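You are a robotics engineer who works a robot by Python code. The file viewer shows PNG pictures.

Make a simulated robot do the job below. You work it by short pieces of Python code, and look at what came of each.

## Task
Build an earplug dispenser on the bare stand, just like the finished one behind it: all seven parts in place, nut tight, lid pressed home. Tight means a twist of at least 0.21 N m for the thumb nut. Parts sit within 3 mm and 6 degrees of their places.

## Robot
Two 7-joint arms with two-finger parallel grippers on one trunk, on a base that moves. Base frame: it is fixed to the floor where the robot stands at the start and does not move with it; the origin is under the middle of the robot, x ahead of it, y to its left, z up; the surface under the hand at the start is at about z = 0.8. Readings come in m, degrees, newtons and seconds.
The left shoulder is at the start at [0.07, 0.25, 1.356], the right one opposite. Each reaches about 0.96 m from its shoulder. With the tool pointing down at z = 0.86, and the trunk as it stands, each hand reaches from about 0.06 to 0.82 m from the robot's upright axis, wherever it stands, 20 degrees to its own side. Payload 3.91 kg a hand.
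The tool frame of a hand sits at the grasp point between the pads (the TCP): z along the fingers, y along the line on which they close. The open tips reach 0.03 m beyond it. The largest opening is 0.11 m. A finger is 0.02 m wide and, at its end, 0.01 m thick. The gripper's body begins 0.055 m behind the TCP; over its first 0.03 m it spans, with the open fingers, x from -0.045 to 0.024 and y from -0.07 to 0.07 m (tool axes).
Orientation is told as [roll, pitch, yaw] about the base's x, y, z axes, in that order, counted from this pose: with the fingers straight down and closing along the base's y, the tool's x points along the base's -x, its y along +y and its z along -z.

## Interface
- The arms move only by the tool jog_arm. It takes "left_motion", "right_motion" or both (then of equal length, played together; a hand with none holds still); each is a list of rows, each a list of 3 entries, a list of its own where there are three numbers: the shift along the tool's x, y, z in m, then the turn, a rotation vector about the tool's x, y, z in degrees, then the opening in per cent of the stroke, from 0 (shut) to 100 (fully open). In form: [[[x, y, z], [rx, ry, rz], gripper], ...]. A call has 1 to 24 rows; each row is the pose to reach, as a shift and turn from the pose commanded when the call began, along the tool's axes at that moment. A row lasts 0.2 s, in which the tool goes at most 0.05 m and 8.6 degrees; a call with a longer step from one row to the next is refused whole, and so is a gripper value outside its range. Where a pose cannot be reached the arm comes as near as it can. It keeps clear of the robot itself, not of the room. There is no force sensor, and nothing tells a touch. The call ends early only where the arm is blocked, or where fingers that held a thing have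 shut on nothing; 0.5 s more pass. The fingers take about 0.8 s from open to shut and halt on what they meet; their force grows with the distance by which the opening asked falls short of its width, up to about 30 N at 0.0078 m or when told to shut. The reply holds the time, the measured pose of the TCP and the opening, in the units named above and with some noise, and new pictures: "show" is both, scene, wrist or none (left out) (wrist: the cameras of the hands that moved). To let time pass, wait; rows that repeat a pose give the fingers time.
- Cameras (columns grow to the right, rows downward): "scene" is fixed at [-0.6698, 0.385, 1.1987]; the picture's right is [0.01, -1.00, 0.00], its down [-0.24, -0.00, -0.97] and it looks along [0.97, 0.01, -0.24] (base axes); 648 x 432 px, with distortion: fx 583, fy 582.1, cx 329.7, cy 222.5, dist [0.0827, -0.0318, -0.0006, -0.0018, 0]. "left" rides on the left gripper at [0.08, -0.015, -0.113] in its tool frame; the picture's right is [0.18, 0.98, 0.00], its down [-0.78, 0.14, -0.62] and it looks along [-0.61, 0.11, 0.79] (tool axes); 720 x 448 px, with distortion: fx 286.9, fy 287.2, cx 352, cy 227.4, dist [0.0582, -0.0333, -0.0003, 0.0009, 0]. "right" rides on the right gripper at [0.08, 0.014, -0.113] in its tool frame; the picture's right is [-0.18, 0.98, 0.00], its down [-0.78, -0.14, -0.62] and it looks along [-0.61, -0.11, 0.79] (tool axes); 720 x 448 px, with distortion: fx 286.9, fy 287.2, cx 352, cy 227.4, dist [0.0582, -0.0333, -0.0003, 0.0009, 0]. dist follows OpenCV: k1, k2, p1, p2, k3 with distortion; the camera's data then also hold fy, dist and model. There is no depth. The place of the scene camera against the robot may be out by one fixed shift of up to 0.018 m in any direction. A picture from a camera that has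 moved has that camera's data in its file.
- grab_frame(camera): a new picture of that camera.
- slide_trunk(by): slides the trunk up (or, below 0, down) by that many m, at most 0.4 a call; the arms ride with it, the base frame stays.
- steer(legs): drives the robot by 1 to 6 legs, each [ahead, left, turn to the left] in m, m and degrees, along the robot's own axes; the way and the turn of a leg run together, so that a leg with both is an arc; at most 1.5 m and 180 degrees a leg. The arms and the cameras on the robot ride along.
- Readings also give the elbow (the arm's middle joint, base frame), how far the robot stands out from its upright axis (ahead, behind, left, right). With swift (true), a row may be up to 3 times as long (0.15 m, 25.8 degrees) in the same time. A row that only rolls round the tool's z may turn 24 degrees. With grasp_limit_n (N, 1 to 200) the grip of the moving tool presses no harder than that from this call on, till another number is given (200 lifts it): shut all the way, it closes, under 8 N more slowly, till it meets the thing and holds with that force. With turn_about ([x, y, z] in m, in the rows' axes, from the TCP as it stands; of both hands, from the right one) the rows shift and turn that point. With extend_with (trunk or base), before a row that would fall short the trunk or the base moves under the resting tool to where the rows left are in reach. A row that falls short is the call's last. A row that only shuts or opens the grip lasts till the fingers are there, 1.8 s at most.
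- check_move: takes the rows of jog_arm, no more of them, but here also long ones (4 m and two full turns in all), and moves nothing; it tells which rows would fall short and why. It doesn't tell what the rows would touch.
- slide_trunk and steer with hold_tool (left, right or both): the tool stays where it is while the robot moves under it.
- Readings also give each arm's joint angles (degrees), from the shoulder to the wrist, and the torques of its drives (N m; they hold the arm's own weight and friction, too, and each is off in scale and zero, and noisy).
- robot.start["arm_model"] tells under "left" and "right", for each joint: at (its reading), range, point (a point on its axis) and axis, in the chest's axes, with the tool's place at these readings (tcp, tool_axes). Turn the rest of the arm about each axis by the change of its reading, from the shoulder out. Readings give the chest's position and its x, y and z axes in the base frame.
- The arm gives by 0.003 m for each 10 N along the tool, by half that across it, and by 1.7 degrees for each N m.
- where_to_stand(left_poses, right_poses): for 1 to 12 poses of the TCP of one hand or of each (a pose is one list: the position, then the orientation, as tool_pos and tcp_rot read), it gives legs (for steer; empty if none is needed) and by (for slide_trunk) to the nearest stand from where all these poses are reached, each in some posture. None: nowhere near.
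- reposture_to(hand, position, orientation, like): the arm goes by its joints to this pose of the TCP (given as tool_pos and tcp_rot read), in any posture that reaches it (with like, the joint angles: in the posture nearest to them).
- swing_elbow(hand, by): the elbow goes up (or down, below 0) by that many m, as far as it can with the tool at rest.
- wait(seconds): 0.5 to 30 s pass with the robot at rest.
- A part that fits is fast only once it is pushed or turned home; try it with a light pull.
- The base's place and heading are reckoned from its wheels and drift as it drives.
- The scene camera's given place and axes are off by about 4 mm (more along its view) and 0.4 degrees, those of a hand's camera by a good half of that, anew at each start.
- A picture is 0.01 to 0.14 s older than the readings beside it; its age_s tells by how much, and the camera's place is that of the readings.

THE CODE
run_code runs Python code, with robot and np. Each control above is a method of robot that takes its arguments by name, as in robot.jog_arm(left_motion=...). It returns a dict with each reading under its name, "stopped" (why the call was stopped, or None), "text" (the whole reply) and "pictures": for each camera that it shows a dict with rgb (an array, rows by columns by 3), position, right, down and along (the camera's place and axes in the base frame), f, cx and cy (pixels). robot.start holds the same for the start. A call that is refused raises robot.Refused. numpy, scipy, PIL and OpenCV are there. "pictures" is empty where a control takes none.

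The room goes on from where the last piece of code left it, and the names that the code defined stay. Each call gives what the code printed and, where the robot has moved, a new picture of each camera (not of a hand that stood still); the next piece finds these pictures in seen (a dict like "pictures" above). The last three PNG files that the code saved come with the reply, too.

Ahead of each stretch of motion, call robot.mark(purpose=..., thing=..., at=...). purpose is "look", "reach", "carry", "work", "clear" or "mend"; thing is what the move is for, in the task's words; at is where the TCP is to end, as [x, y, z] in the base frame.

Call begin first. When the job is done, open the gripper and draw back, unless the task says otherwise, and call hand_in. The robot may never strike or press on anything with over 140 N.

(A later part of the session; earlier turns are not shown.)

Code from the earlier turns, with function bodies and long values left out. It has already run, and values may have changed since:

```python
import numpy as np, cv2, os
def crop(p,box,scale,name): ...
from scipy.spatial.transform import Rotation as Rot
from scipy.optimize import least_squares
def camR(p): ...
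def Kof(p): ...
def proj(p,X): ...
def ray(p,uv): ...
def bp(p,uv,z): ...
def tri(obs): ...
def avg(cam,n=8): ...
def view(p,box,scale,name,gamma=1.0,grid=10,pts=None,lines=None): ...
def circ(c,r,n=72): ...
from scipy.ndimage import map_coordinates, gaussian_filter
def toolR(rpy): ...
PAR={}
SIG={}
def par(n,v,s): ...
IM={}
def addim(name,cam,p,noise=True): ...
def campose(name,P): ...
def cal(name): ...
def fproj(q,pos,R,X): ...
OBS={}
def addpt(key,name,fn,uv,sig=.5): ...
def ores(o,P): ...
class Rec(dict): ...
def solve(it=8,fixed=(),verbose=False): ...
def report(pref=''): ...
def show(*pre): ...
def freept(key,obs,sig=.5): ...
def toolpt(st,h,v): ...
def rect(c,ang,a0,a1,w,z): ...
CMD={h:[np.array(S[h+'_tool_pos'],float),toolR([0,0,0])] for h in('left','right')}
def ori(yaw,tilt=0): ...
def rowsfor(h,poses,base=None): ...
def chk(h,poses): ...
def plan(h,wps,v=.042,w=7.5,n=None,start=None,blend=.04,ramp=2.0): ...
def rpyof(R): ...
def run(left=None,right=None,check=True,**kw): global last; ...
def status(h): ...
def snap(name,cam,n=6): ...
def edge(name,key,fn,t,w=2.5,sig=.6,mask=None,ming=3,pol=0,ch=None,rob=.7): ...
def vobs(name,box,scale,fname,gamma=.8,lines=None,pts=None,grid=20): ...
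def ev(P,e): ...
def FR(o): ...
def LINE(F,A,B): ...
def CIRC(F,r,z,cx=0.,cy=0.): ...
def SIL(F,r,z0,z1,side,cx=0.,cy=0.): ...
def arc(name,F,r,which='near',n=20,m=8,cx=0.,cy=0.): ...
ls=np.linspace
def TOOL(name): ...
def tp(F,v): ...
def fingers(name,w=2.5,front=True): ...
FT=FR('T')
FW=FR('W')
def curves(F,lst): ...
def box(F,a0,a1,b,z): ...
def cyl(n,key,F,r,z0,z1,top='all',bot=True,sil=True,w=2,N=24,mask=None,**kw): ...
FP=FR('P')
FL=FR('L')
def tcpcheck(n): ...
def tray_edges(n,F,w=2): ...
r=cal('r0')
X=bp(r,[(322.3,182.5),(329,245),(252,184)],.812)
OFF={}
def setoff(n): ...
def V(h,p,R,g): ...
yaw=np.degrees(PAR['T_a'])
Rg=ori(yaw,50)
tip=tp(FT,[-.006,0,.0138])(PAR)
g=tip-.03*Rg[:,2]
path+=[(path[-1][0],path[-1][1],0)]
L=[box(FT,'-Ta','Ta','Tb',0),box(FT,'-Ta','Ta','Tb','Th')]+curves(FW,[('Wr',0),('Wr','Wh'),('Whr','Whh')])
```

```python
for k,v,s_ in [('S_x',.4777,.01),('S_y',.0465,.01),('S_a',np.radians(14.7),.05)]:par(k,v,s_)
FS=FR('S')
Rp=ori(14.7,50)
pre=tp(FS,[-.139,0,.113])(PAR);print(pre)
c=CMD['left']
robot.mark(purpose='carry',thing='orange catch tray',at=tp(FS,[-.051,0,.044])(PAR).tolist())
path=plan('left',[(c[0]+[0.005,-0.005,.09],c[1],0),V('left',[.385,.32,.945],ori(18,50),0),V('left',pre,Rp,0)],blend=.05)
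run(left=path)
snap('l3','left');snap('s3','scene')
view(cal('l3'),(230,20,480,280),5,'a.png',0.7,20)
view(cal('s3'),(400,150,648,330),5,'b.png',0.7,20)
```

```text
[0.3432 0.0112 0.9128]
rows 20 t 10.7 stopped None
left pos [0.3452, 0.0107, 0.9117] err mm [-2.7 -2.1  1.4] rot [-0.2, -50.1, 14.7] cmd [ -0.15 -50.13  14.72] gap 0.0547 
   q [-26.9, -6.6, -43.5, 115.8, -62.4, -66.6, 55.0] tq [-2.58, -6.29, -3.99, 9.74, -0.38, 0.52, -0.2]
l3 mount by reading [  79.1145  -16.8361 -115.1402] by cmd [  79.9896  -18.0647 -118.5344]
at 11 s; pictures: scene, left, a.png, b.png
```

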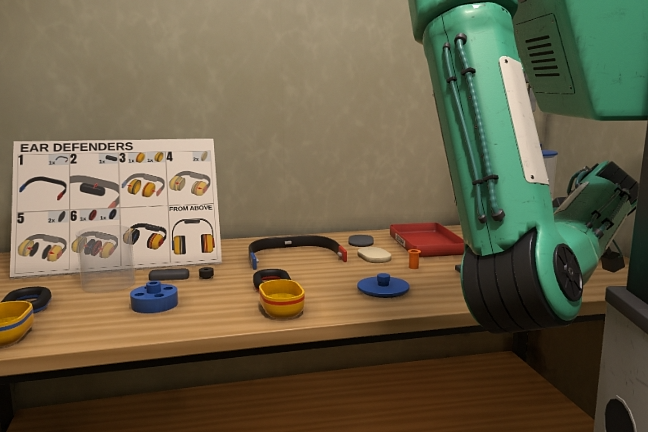

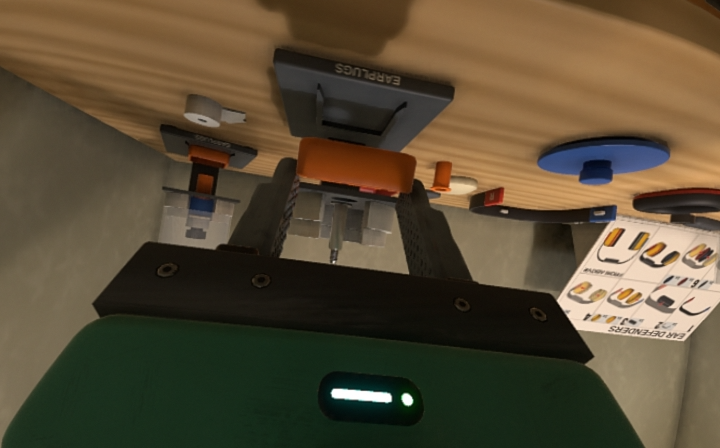

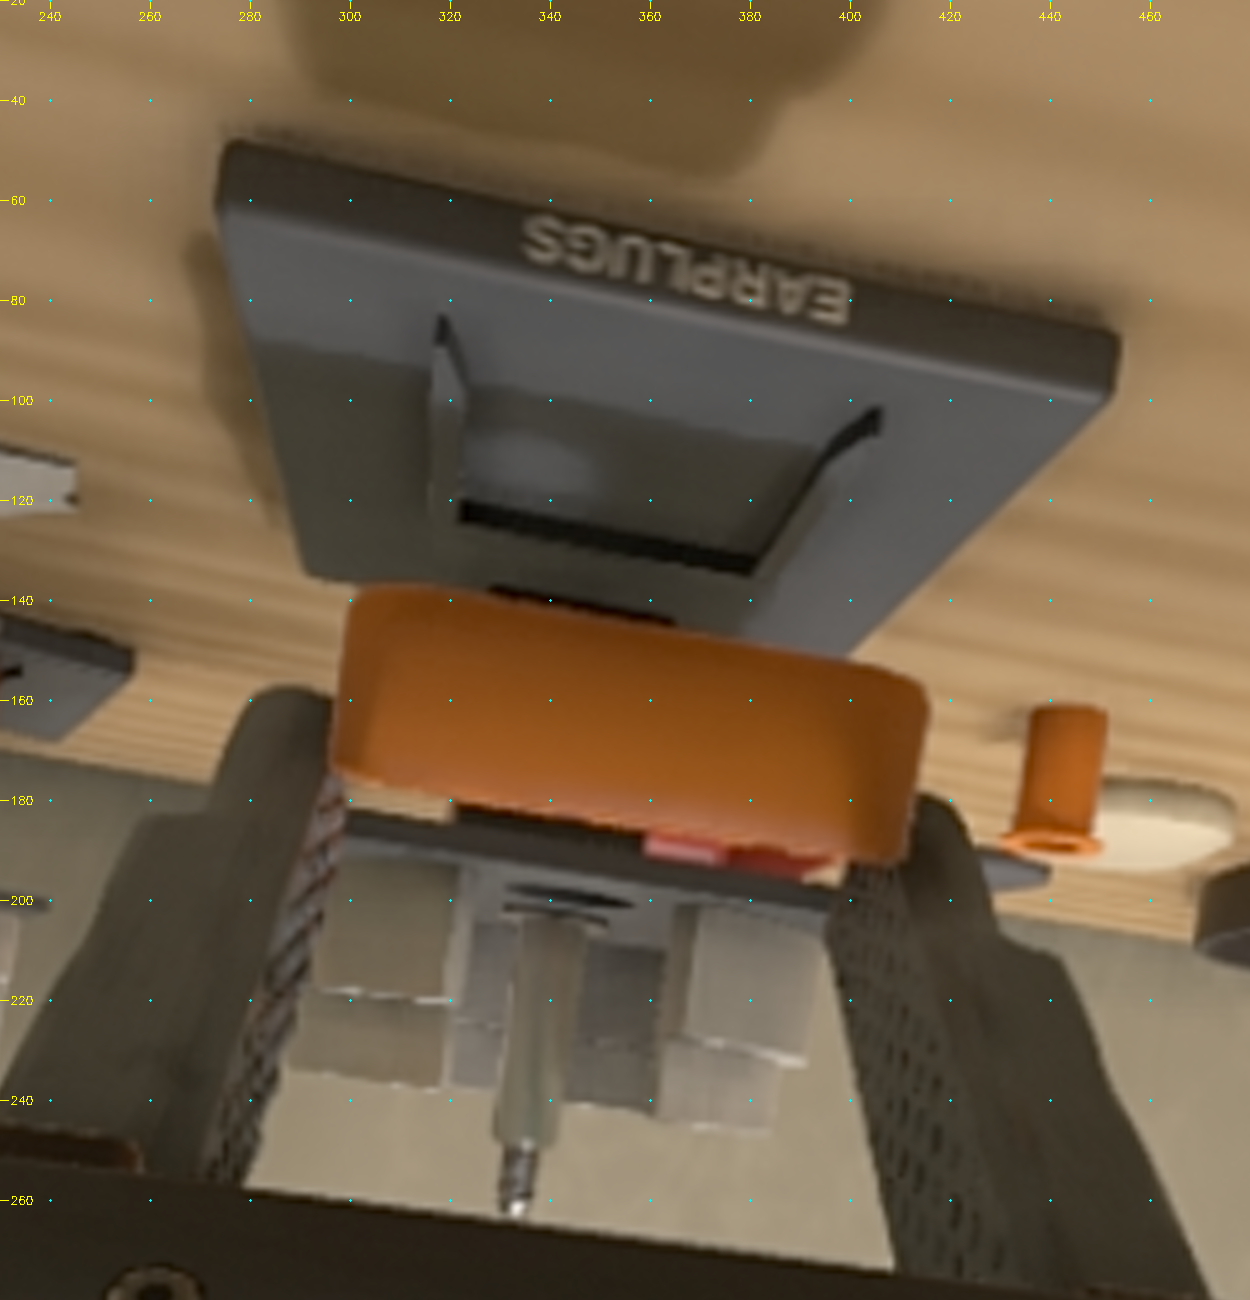

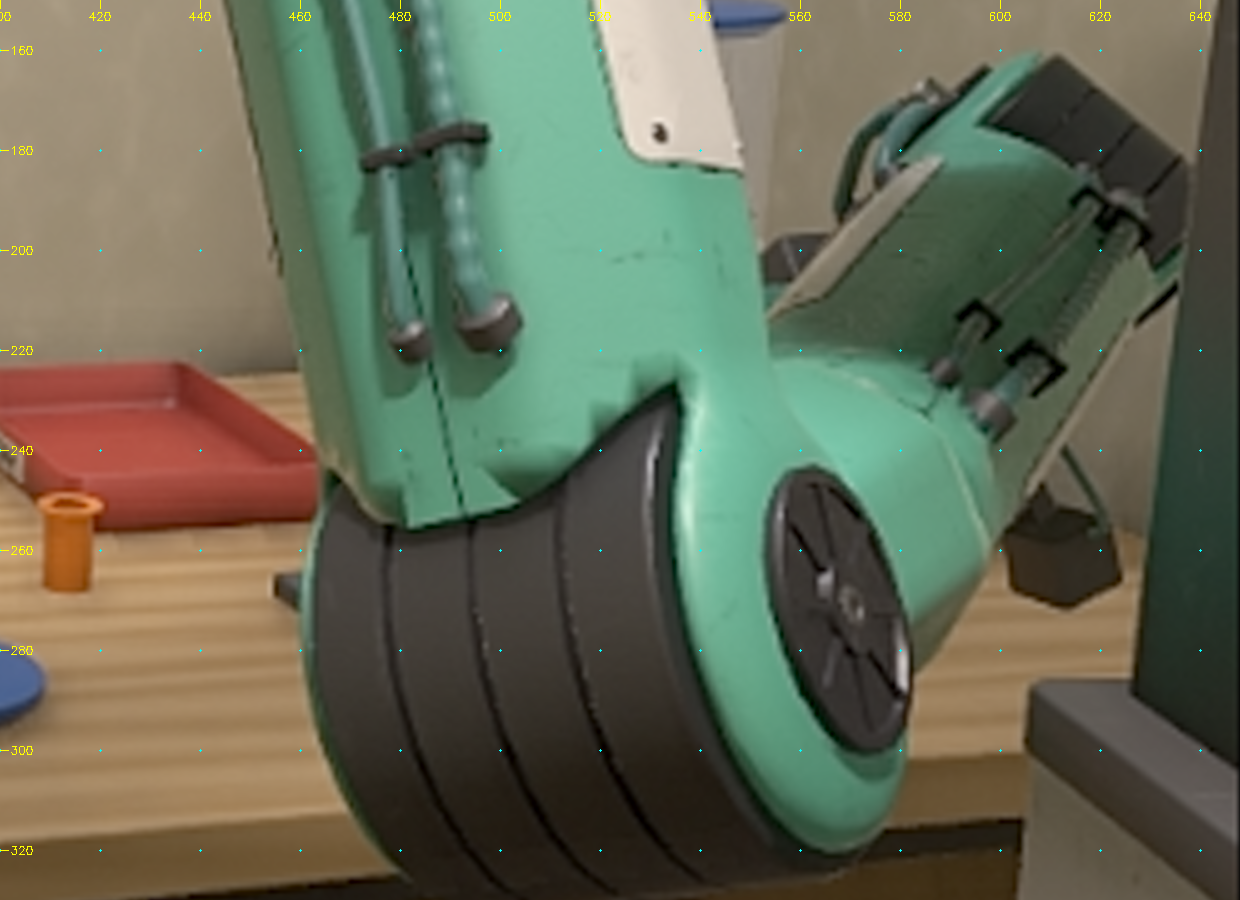

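```python
for k in SIG:
    if k[0] in 'lr' and k[1].isdigit(): SIG[k]=.0006 if '_t' in k else np.radians(.1)
def addim(name,cam,p,noise=True):
    q=dict(p);q['cam']=cam;q['R']=camR(p);q['position']=np.array(p['position'],float);q['name']=name
    q['sm']=gaussian_filter(q.get('rgbf',q['rgb']).astype(float),(0.6,0.6,0))
    IM[name]=q
    if cam!='scene' and noise:
        for i in range(3): par(f'{name}_t{i}',0,.0006);par(f'{name}_r{i}',0,np.radians(.1))
    return q
for k,v,s_ in [('Ba0',-.071,.004),('Ba1',.07,.004),('Bb',.065,.003),('Bz',.011,.003),('Da0',-.052,.004),('Da1',.0637,.003),('Db',.0527,.003),('Dz',.0895,.004),('Dt',.004,.002),
  ('Ri',.042,.002),('Ro',.046,.002),('Ro2',.0505,.002),('Rs',.112,.004),('Rz',.127,.004),('Hr',.006,.001),('Hz',.133,.004),('Ur',.003,.001),('Uz',.145,.004),('Qr',.011,.002),('Qz',.092,.003),('Oa',-.026,.003),('Or',.011,.002),
  ('Ka',.004,.005),('Kb',.029,.002),('Kz',.015,.003)]:par(k,v,s_)
def standlines(F=FS):
    return [box(F,'Ba0','Ba1','Bb','Bz'),box(F,'Da0','Da1','Db','Dz'),box(F,-.045,'Ka','Kb','Bz'),box(F,-.045,'Ka','Kb','Kz')]+curves(F,[('Ro','Rz'),('Ro2','Rs'),('Hr','Hz'),('Ur','Uz'),('Qr','Qz'),('Or','Dz','Oa')])
view(cal('l3'),(260,35,470,160),6,'a.png',0.6,10,lines=standlines())
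view(cal('l3'),(280,170,420,275),9,'b.png',0.7,10,lines=standlines())
view(cal('l3'),(150,85,270,250),8,'c.png',0.6,10)
```

```text
at 11 s; pictures: a.png, b.png, c.png
```

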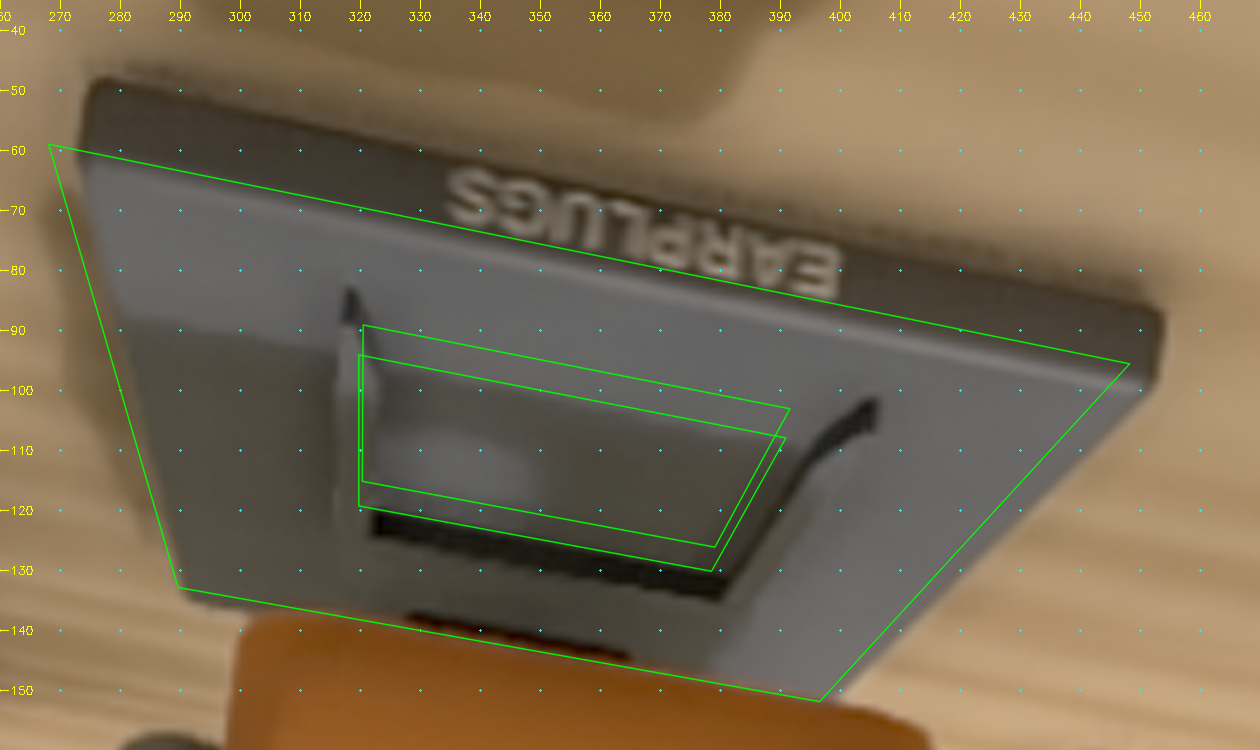

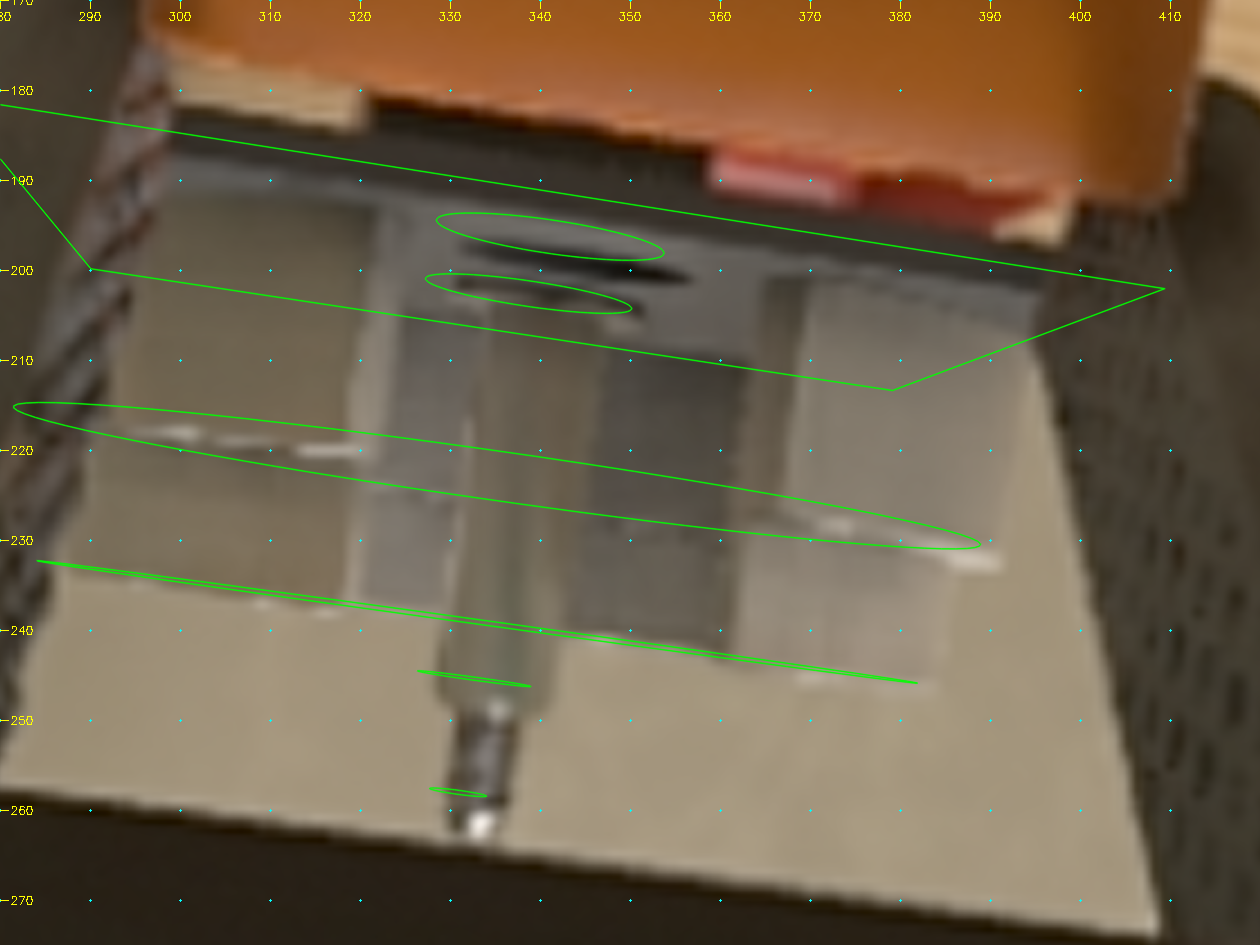

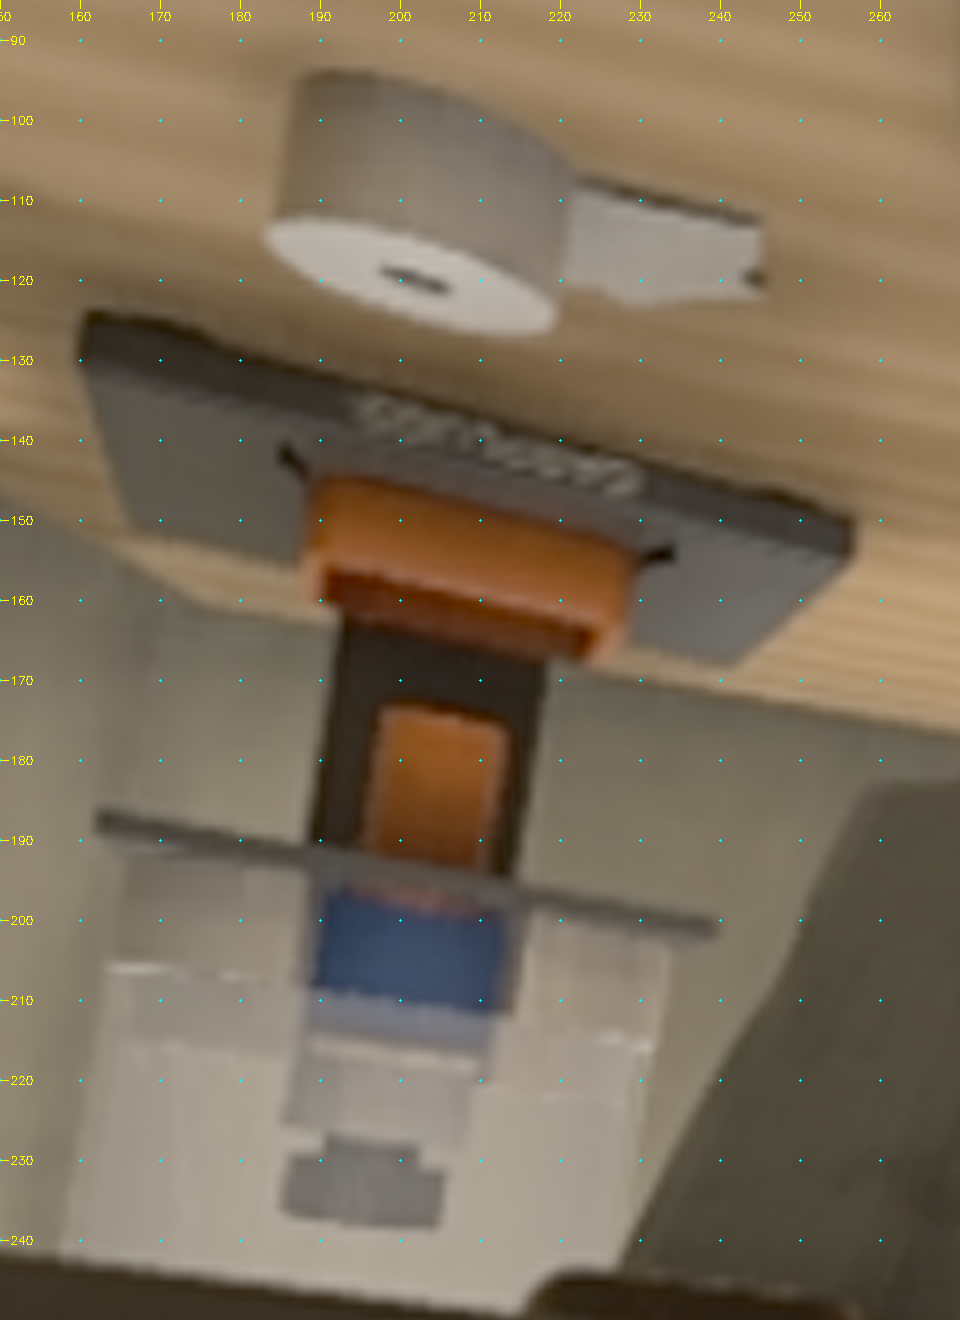

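```python
for k in list(OBS):
    if k[1] in('p_stud','p_deckc','p_basec','p_baffle'):del OBS[k]
for k in ['Ba0','Ba1','Da0','Ka','Hz','Uz','Dz','Qz','Rs','Rz']:SIG[k]=.01
for k,v,s_ in [('M_x',.768,.02),('M_y',-.103,.02),('M_a',np.radians(-8.5),.1),('Ka0',-.052,.01),('Kb0',.034,.005),('G_x',.568,.01),('G_y',-.091,.01),('Gr',.0165,.003),('Gh',.02,.004),('Gb',.0038,.001)]:par(k,v,s_)
FM=FR('M');FG=FR('G')
PT={'l3':[(FS,['Ba0','-Bb','Bz'],(272.3,62)),(FS,['Ba0','Bb','Bz'],(453.6,99.3)),(FS,['Ba1','-Bb','Bz'],(291.3,135)),(FS,['Ka','-Kb','Kz'],(321.7,124.3)),(FS,['Ka','Kb','Kz'],(380.3,135.2)),(FS,['Ka','-Kb','Bz'],(322.2,119.8)),(FS,['Ka0','-Kb0','Bz'],(318.2,82.7)),(FS,['Ka0','Kb0','Bz'],(405.7,101)),
 (FS,['Oa',0,'Dz'],(344,199.1)),(FS,[0,0,'Hz'],(334.8,249)),(FS,[0,0,'Uz'],(332.7,263.3)),(FG,[0,0,'Gh'],(202,120)),
 (FM,['Ba0','-Bb','Bz'],(159.2,130)),(FM,['Ba0','Bb','Bz'],(257,155.5)),(FM,['Ba1','-Bb','Bz'],(166.3,151)),(FM,['Ba1','Bb','Bz'],(242,168.7)),(FM,['Da0','-Db','Dz'],(161.8,189)),(FM,['Da0','Db','Dz'],(239.8,202.5)),(FP,[0,0,'Ph'],(440.3,189))],
 's0':[(FS,['Ba1','Bb','Bz'],(454.8,265.3)),(FS,['Ba0','Bb','Bz'],(488,287.5)),(FS,['Ba0','-Bb','Bz'],(548,282)),(FS,['Ba1','-Bb','Bz'],(509.5,260.7)),(FS,['Da1','Db','Dz'],(462.6,231)),(FS,[0,0,'Uz'],(502.5,210.3)),(FG,[0,0,'Gh'],(551.4,256.8)),(FM,['Ba0','-Bb','Bz'],(561.2,245.3)),(FM,['Da0','-Db','Dz'],(557.3,211.2)),(FM,['Da1','Db','Dz'],(504.4,200.8))],
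 'r0':[(FS,['Da1','Db','Dz'],(405.9,49.2)),(FS,['Da1','-Db','Dz'],(318.5,94.3)),(FS,['Ba1','Bb','Bz'],(407,41)),(FS,[0,0,'Uz'],(331,7)),(FG,[0,0,'Gh'],(255.7,106.8)),(FM,['Ba0','Bb','Bz'],(322.5,183)),(FM,['Ba1','Bb','Bz'],(329,245))]}
for n,l in PT.items():
    for i,(F,v,uv) in enumerate(l):addpt(f'pt{i}',n,tp(F,v),uv,.6)
solve(15)
def stand_l3(n='l3'):
    edge(n,'Bf',LINE(FS,['Ba0','-Bb','Bz'],['Ba0','Bb','Bz']),np.r_[ls(.05,.3,5),ls(.75,.95,5)],2)
    edge(n,'Br',LINE(FS,['Ba0','-Bb','Bz'],['Ba1','-Bb','Bz']),ls(.05,.95,10),2)
    edge(n,'Bl',LINE(FS,['Ba0','Bb','Bz'],['Ba1','Bb','Bz']),ls(.05,.85,10),2)
    edge(n,'Kt',LINE(FS,['Ka','-Kb','Kz'],['Ka','Kb','Kz']),ls(.1,.9,8),1.5);edge(n,'Kb',LINE(FS,['Ka','-Kb','Bz'],['Ka','Kb','Bz']),ls(.1,.9,8),1.5)
    edge(n,'Df',LINE(FS,['Da0','-Db','Dz'],['Da0','Db','Dz']),ls(.2,.8,8),1.5)
    cyl(n,'H',FS,'Hr',.1,'Hz',top=None,bot=False,w=1.5);cyl(n,'U',FS,'Ur','Hz','Uz',top=None,bot=False,w=1.5)
    edge(n,'Rt',CIRC(FS,'Ro','Rz'),np.r_[ls(-50,-25,4),ls(15,50,6)],2);edge(n,'Rs',CIRC(FS,'Ro2','Rs'),np.r_[ls(110,155,6),ls(205,230,4)],1.5,pol=1)
    edge(n,'Ros',SIL(FS,'Ro','Rs','Rz',-1),ls(.2,.8,4),1.5);edge(n,'Ro2s',SIL(FS,'Ro2','Dz','Rs',-1),ls(.3,.8,4),1.5)
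    cyl(n,'P',FP,'Pr',0,.03,top=None,w=1.5);cyl(n,'G',FG,'Gr',0,'Gh',w=1.5);cyl(n,'L',FL,'Lr',0,'Lh',top=np.r_[ls(-30,35,8),ls(80,130,8)],bot=False,sil=False,w=2)
for it in range(3):
    stand_l3()
    edge('r0','Ri',CIRC(FS,'Ri','Rz'),ls(-100,70,24),1.5);edge('r0','Ro2',CIRC(FS,'Ro2','Rs'),ls(-50,70,18),1.5)
    edge('r0','Db',LINE(FS,['Da1','-Db','Dz'],['Da1','Db','Dz']),ls(.1,.9,10),1.5);edge('r0','Q',CIRC(FS,'Qr','Qz'),ls(-100,90,10),1.5)
    cyl('r0','G',FG,'Gr',0,'Gh',bot=False,sil=False,w=1.5);cyl('s0','G',FG,'Gr',0,'Gh',w=1.2,N=16)
    edge('s0','Rt',CIRC(FS,'Ro','Rz'),ls(-60,60,12),1.2);cyl('s0','Ro2',FS,'Ro2','Dz','Rs',top=None,bot=False,w=1.2);edge('s0','Ro2b',CIRC(FS,'Ro2','Dz'),ls(80,150,10),1.2)
    solve()
show('left','right','scene','m');show('S_','M_','zt','B','D','R','H','U','Q','O','K');show('G','P','L');show('l1','l3','l0','r0')
tcpcheck('l3')
vobs('l3',(260,35,470,160),6,'a.png',0.6,lines=standlines())
vobs('l3',(280,170,420,275),9,'b.png',0.7,lines=standlines())
par('MT',-.018,.01)
vobs('l3',(150,85,270,250),8,'c.png',0.6,lines=standlines(FM)+[box(FM,'Ka-0.0565','Ka-0.0005',.028,'Bz'),box(FM,'Ka-0.0565','Ka-0.0005',.028,'Bz+Th')])
```

```text
left_t0=2.42(0.89); left_r0=-0.10(1.47); left_t1=-0.47(0.78); left_r1=1.58(1.40); left_t2=3.92(0.90); left_r2=0.96(0.93); right_t0=2.26(1.06); right_r0=-0.13(2.53); right_t1=-0.71(1.39); right_r1=-0.21(1.88); right_t2=-1.21(1.17); right_r2=0.37(1.36); scene_t0=5.33(2.40); scene_r0=7.89(1.94); scene_t1=4.10(2.27); scene_r1=1.45(1.97); scene_t2=-3.42(1.88); scene_r2=2.32(0.82); mleft_t0=1.35(0.23); mleft_r0=0.00(5.24); mleft_t1=-0.16(0.30); mleft_r1=0.00(5.24); mleft_t2=5.05(0.41); mleft_r2=0.00(5.24); mright_t0=0.53(0.32); mright_r0=0.00(5.24); mright_t1=-0.58(0.43); mright_r1=0.00(5.24); mright_t2=1.20(0.41);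 mright_r2=0.00(5.24)
zt=800.33(0.63); S_x=476.90(1.00); S_y=47.83(0.71); S_a=243.74(2.39); Ba0=-74.30(0.68); Ba1=68.85(0.70); Bb=64.23(0.22); Bz=12.75(0.34); Da0=-52.85(2.38); Da1=63.70(0.29); Db=52.70(0.36); Dz=89.89(0.38); Dt=4.00(2.00); Ri=42.20(0.19); Ro=46.37(0.30); Ro2=50.77(0.19); Rs=111.47(0.34); Rz=126.31(0.35); Hr=6.29(0.24); Hz=134.54(0.64); Ur=3.44(0.20); Uz=147.53(0.61); Qr=10.65(0.28); Qz=92.30(5.13); Oa=-26.26(2.38); Or=11.00(2.00); Ka=6.44(0.94); Kb=29.09(0.35); Kz=17.59(0.42); M_x=769.01(1.65); M_y=-102.93(1.03); M_a=-147.17(5.10); Ka0=-59.26(0.91); Kb0=33.58(0.35)
P_x=548.90(1.04); P_y=212.15(0.68); Pr=10.40(0.15); Pf=13.99(0.10); Pb=7.93(0.10); Ph=37.32(0.36); L_x=408.31(0.99); L_y=289.83(0.69); Lr=50.53(0.20); Lh=10.44(0.26); Lk=12.30(0.31); Lkh=30.22(0.44); G_x=567.08(1.17); G_y=-89.93(0.87); Gr=16.95(0.11); Gh=19.67(0.23); Gb=3.80(1.00)
l0_t0=0.16(0.52); l0_r0=0.64(1.55); l0_t1=-0.11(0.58); l0_r1=-0.25(1.25); l0_t2=-0.33(0.52); l0_r2=-0.65(1.38); r0_t0=0.09(0.59); r0_r0=-0.05(1.66); r0_t1=-0.03(0.59); r0_r1=0.15(1.55); r0_t2=-0.02(0.60); r0_r2=0.76(1.56); l1_t0=0.08(0.53); l1_r0=0.08(1.41); l1_t1=0.61(0.50); l1_r1=-0.27(1.51); l1_t2=0.34(0.56); l1_r2=-0.05(1.60); l3_t0=-0.15(0.55); l3_r0=-0.91(1.32); l3_t1=-0.52(0.51); l3_r1=0.84(1.37); l3_t2=0.05(0.55); l3_r2=-0.98(1.00)
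l3 TCP by vision [0.3432 0.0092 0.913 ] minus reading mm [-1.9595 -1.5316  1.2904] rpy [ -0.0569 -50.1499  14.6551]
at 11 s; pictures: a.png, b.png, c.png
```

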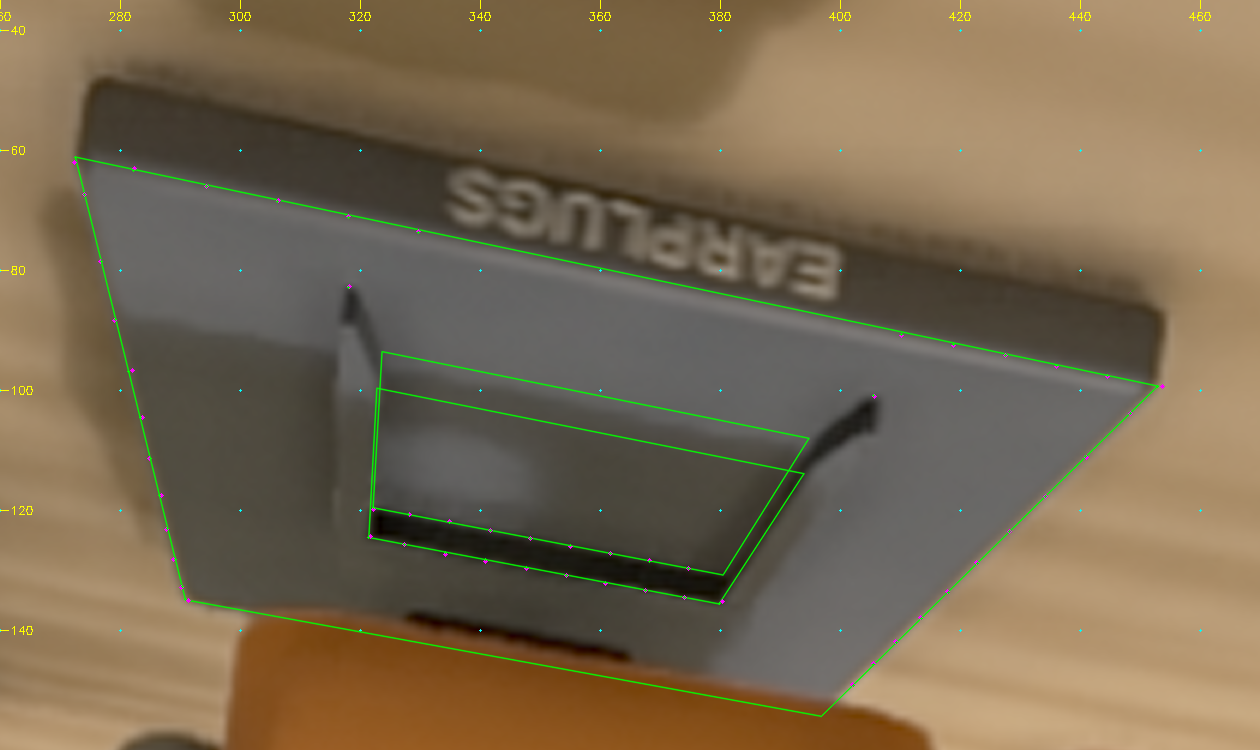

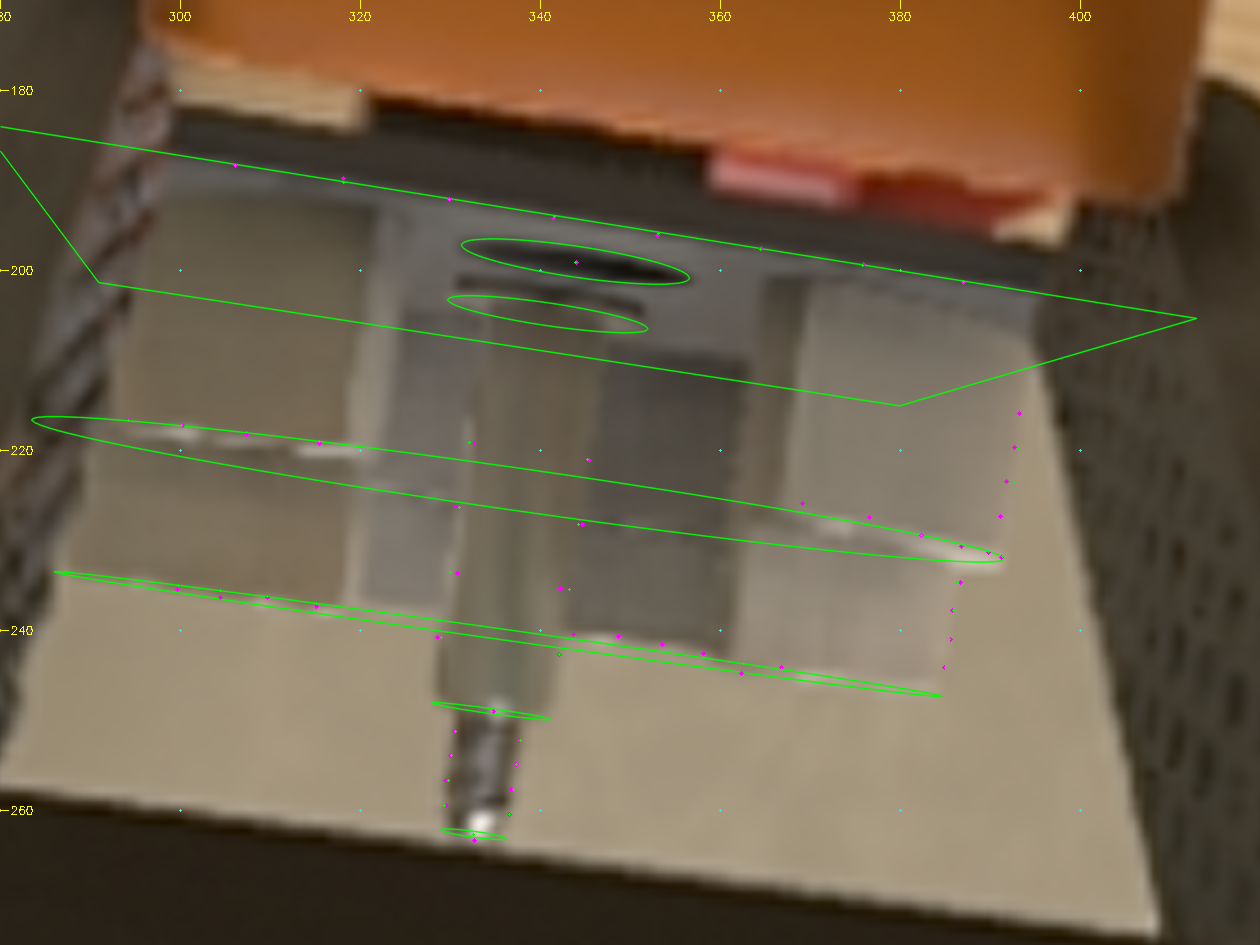

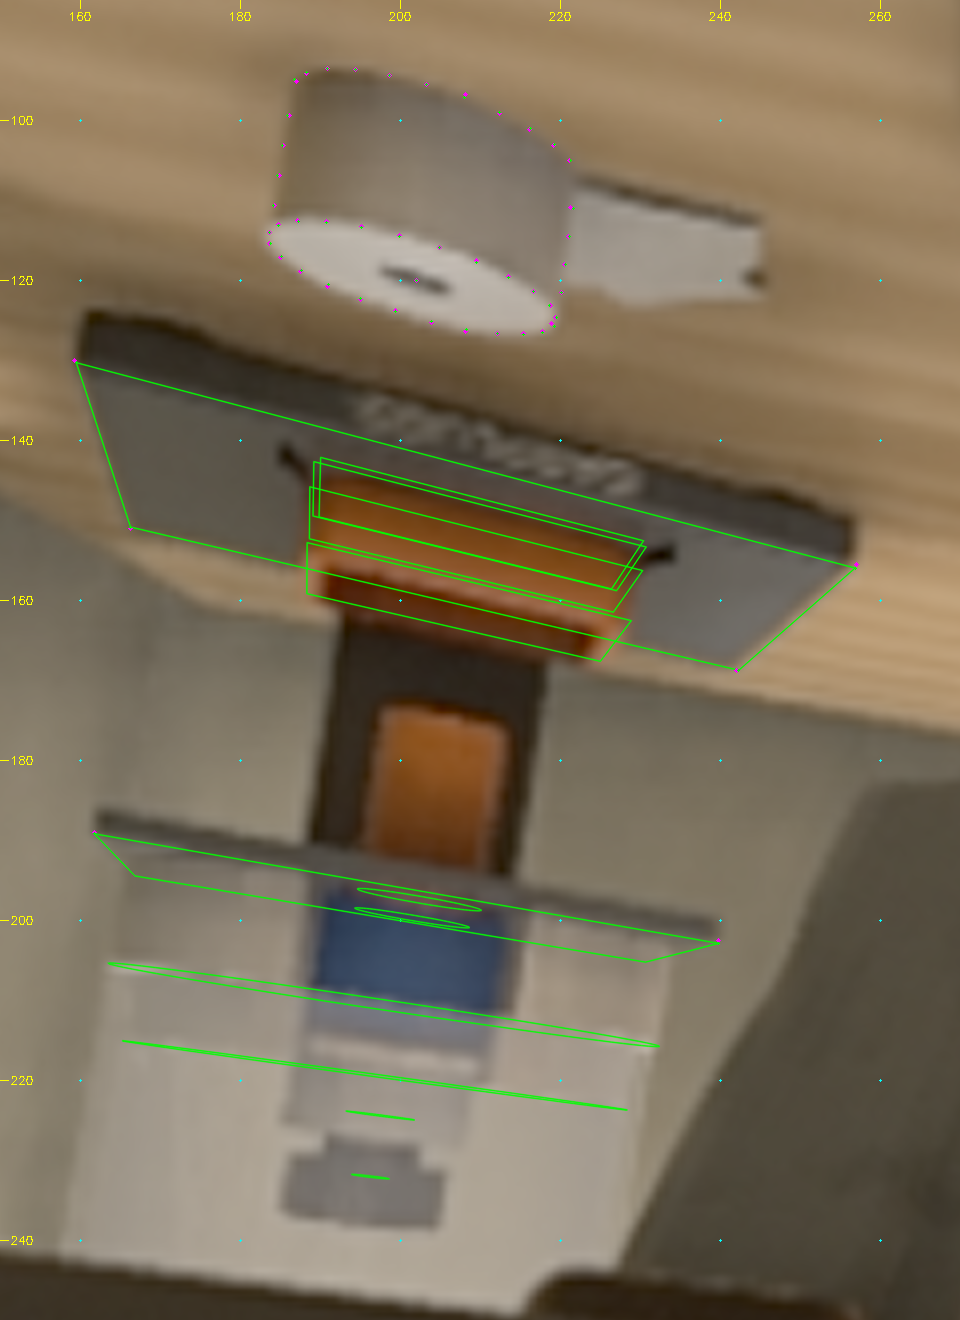

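```python
from scipy.spatial import ConvexHull
def rrect(a,b,r,z,n=8):
    P=[]
    for k,(sx,sy) in enumerate([(1,1),(-1,1),(-1,-1),(1,-1)]):
        for t in ls(0,90,n)+90*k:P.append([sx*(a-r)+r*np.cos(np.radians(t)),sy*(b-r)+r*np.sin(np.radians(t)),z])
    return np.array(P)
TM=np.r_[rrect(.027,.027,.004,0),rrect(.028,.028,.005,.001),rrect(.028,.028,.005,.0158)]
def outline(name,f,thr,box_,up=4):
    im=IM[name]['rgbf'].astype(np.float32);x0,y0,x1,y1=box_
    M=np.array([[up,0,-x0*up],[0,up,-y0*up]],float);c=cv2.warpAffine(im,M,((x1-x0)*up,(y1-y0)*up),flags=cv2.INTER_CUBIC)
    m=(f(c)>thr).astype(np.uint8);m=cv2.morphologyEx(m,cv2.MORPH_OPEN,np.ones((9,9),np.uint8))
    cs,_=cv2.findContours(m,cv2.RETR_EXTERNAL,cv2.CHAIN_APPROX_NONE);c=max(cs,key=cv2.contourArea)[:,0]
    return c/up+[x0,y0]
org=lambda c:(c[...,0]-c[...,1])/(c.sum(2)+20)
for n in('l2','l3'):
    q=cal(n);C_=outline(n,org,.17,(280,120,430,215))[::6]
    if n=='l3':C_=C_[~((C_[:,0]>355)&(C_[:,0]<402)&(C_[:,1]>180))]
    o,R=TOOL(n)(PAR);Rl=Rot.from_euler('z',rpyof(R)[2],degrees=True).as_matrix()
    def model(x,P=TM): return o+(np.array([x[0],x[1],x[2]])+Rot.from_euler('y',x[3]).apply(P))@Rl.T
    def res(x):
        h=ConvexHull(proj(q,model(x)));return (C_@h.equations[:,:2].T+h.equations[:,2]).max(1)
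    for t0 in(0,.15,.25,.35):
        f=least_squares(res,[.029,0,-.033,t0],loss='soft_l1',f_scale=.5,x_scale=[.001,.001,.001,.03]);print(n,t0,f.x[:3]*1000,np.degrees(f.x[3]),f.cost)
    view(q,(280,120,430,215),8,n+'.png',.7,lines=[model(f.x,TM[np.r_[0:32,0]]),model(f.x,TM[np.r_[64:96,64]])])
```

```text
l2 0 [ 25.7685   0.1893 -32.2612] -1.4602522319270272 38.34814280996693
l2 0.15 [ 25.7685   0.1893 -32.2612] -1.4602526159002247 38.34814280996446
l2 0.25 [ 25.7685   0.1893 -32.2612] -1.4602526797045514 38.34814280996625
l2 0.35 [ 18.5963  -0.0087 -35.3319] 27.018778302061875 142.4965504214333
l3 0 [ 23.6215   0.0163 -35.9674] 6.787178176299882 50.37533835358121
l3 0.15 [ 23.6215   0.0163 -35.9674] 6.787178021340906 50.37533835358359
l3 0.25 [ 23.6215   0.0163 -35.9674] 6.787178361807595 50.37533835358142
l3 0.35 [ 19.9565  -0.0238 -39.3397] 21.76470159384419 50.31154089615552
at 11 s; pictures: l2.png, l3.png
```

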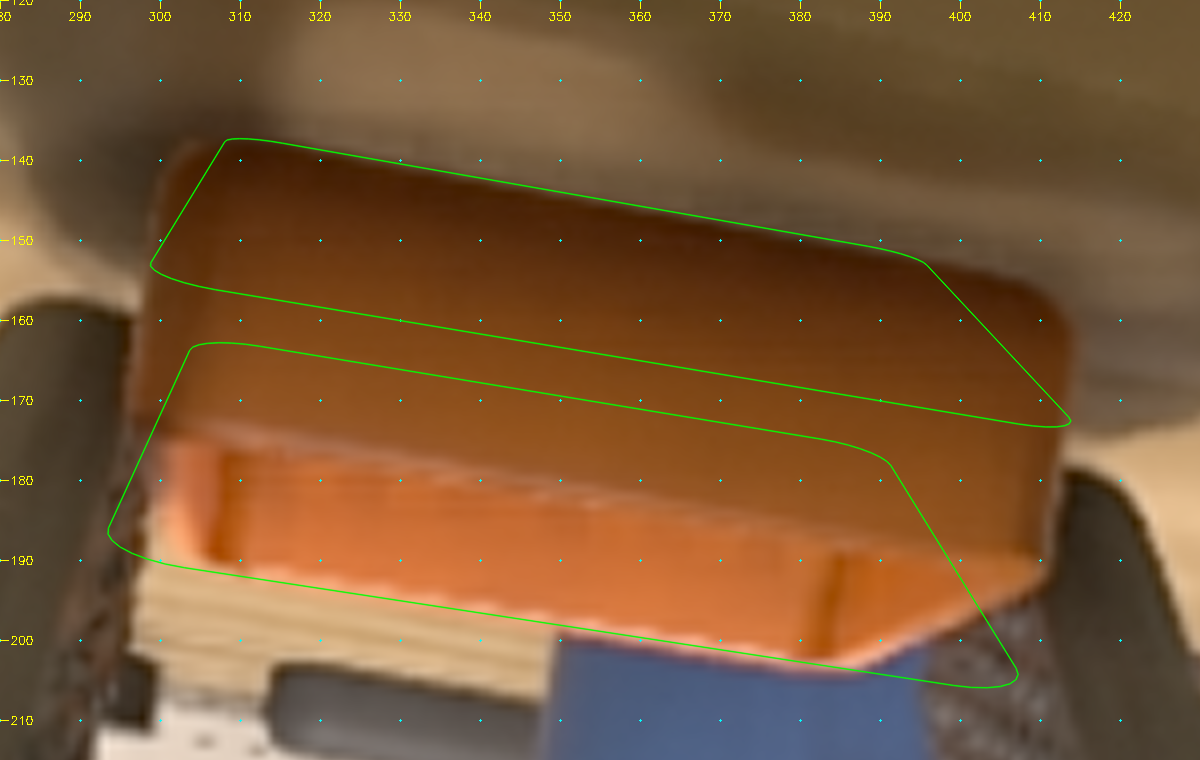

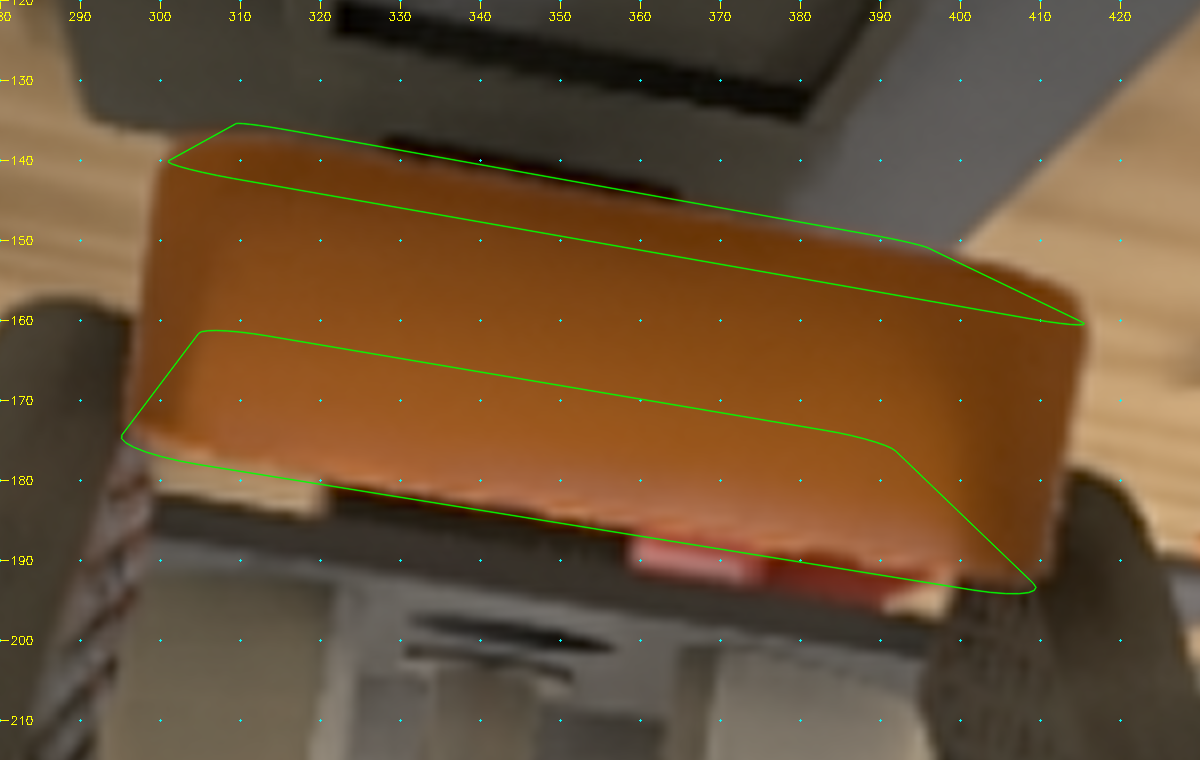

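```python
setoff('l3')
Rp=ori(np.degrees(PAR['S_a']),50)
SP=lambda a,b,z:tp(FS,[a,b,z])(PAR)
zl=PAR['Bz']+.0335
p1=plan('left',[V('left',SP(-.108,0,zl+.02),Rp,0)],v=.025,ramp=1.5)
p2=plan('left',[V('left',SP(-.103,0,zl+.0005),Rp,0),V('left',SP(-.052,0,zl),Rp,0)],v=.011,start=p1[-1],blend=.008,ramp=1)
run(left=p1+p2)
snap('l4','left');snap('s4','scene')
view(cal('l4'),(200,60,520,280),4,'a.png',0.6,20,lines=[box(FS,'Ba0','Ba1','Bb','Bz'),box(FS,'Ka-0.0565','Ka-0.0005',.028,'Bz'),box(FS,'Ka-0.0565','Ka-0.0005',.028,'Bz+Th')])
```

```text
offset cmd-vision mm [ 4.6617  3.6671 -2.7261] deg [-0.0646  0.0083 -0.0025]
rows 12 t 13.5 stopped None
left pos [0.4279, 0.0367, 0.8483] err mm [-3.2 -2.3  4.5] rot [-0.2, -50.0, 14.1] cmd [ -0.09 -49.98  14.03] gap 0.0547 
   q [-16.4, -5.2, -34.9, 104.2, -53.1, -60.3, 56.0] tq [1.66, -4.12, -1.32, 7.54, 0.07, 0.03, -0.18]
l4 mount by reading [  80.0844  -15.135  -113.9019] by cmd [  79.0598  -16.4993 -119.5437]
at 13 s; pictures: scene, left, a.png
```

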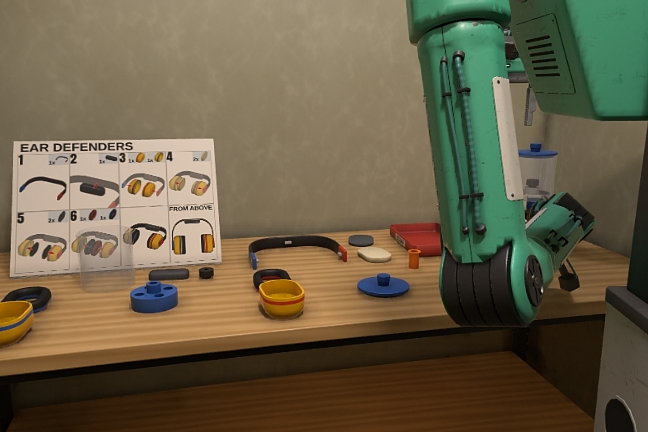

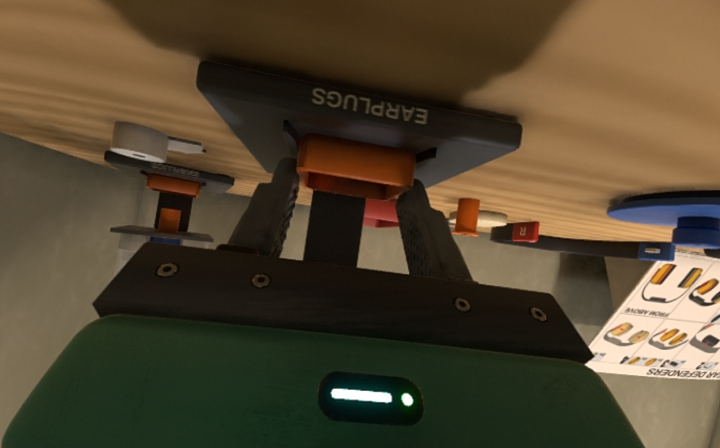

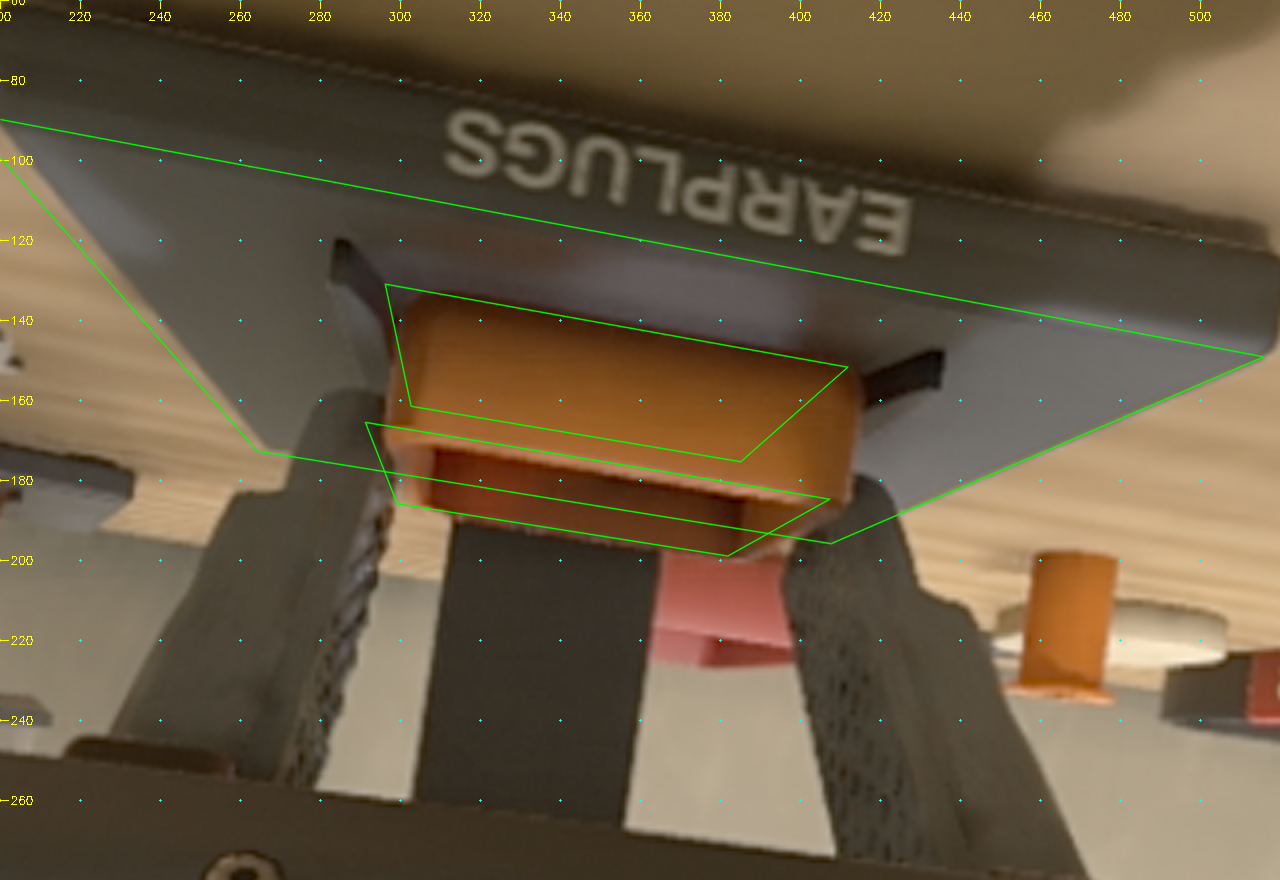

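```python
def base_edges(n,F=FS,w=3):
    edge(n,'Br',LINE(F,['Ba0','-Bb','Bz'],['Ba1','-Bb','Bz']),ls(.03,.95,12),w)
    edge(n,'Bl',LINE(F,['Ba0','Bb','Bz'],['Ba1','Bb','Bz']),ls(.03,.65,12),w)
    edge(n,'Bv1',LINE(F,['Ba0','Bb','Bz'],['Ba0','Bb',.004]),ls(.2,.8,4),w+1);edge(n,'Bv2',LINE(F,['Ba0','-Bb','Bz'],['Ba0','-Bb',.004]),ls(.2,.8,4),w+1)
addpt('k1','l4',tp(FS,['Ka0','-Kb0','Bz']),(285,119),.6);addpt('k2','l4',tp(FS,['Ka0','Kb0','Bz']),(435,147.3),.6)
for it in range(3):
    base_edges('l4');cyl('l4','P',FP,'Pr',0,.03,top=None,w=3);cyl('l4','G',FG,'Gr',0,'Gh',w=3);solve()
show('l4','S_','K','B');o,R=tcpcheck('l4');print('cmd-vision',(CMD['left'][0]-o)*1000)
q=cal('l4');C_=outline('l4',org,.11,(280,120,430,215))[::6]
C_=C_[~((C_[:,0]>360)&(C_[:,0]<402)&(C_[:,1]>185))]
oS,RS=FS(PAR)
def model(x,P=TM): return oS+(np.array([x[0],x[1],x[2]])+Rot.from_euler('y',x[3]).apply(P))@RS.T
def res(x):
    h=ConvexHull(proj(q,model(x)));return (C_@h.equations[:,:2].T+h.equations[:,2]).max(1)
f=least_squares(res,[-.022,0,.013,0],loss='soft_l1',f_scale=.5,x_scale=[.001,.001,.001,.03]);print(f.x[:3]*1000,np.degrees(f.x[3]),f.cost)
print('TCP in stand',RS.T@(o-oS)*1000)
vobs('l4',(270,105,450,215),7,'a.png',.55,lines=[model(f.x,TM[np.r_[0:32,0]]),model(f.x,TM[np.r_[64:96,64]])])
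vobs('l4',(100,40,540,250),3,'b.png',.55,lines=standlines()[:1])
view(q,(270,105,450,215),7,'c.png',.55,0)
```

```text
S_x=477.10(0.95); S_y=48.00(0.68); S_a=243.04(2.12); Ba0=-74.43(0.50); Ba1=68.71(0.69); Bb=64.16(0.21); Bz=12.87(0.24); Ka=6.19(0.79); Kb=29.05(0.34); Kz=17.70(0.35); Ka0=-59.35(0.66); Kb0=33.81(0.22); l4_t0=-0.80(0.42); l4_r0=-1.02(1.25); l4_t1=0.42(0.42); l4_r1=-0.67(1.20); l4_t2=-0.08(0.42); l4_r2=-1.72(0.95)
l4 TCP by vision [0.4263 0.0361 0.8498] minus reading mm [-1.5534 -0.5994  1.5257] rpy [ -0.0678 -50.2272  14.0907]
cmd-vision [ 4.7571  2.8513 -5.9797]
[-33.2142   0.3148  17.1656] -1.7634811371408916 136.1250507398518
TCP in stand [-52.1248   0.6593  49.457 ]
at 13 s; pictures: a.png, b.png, c.png
```

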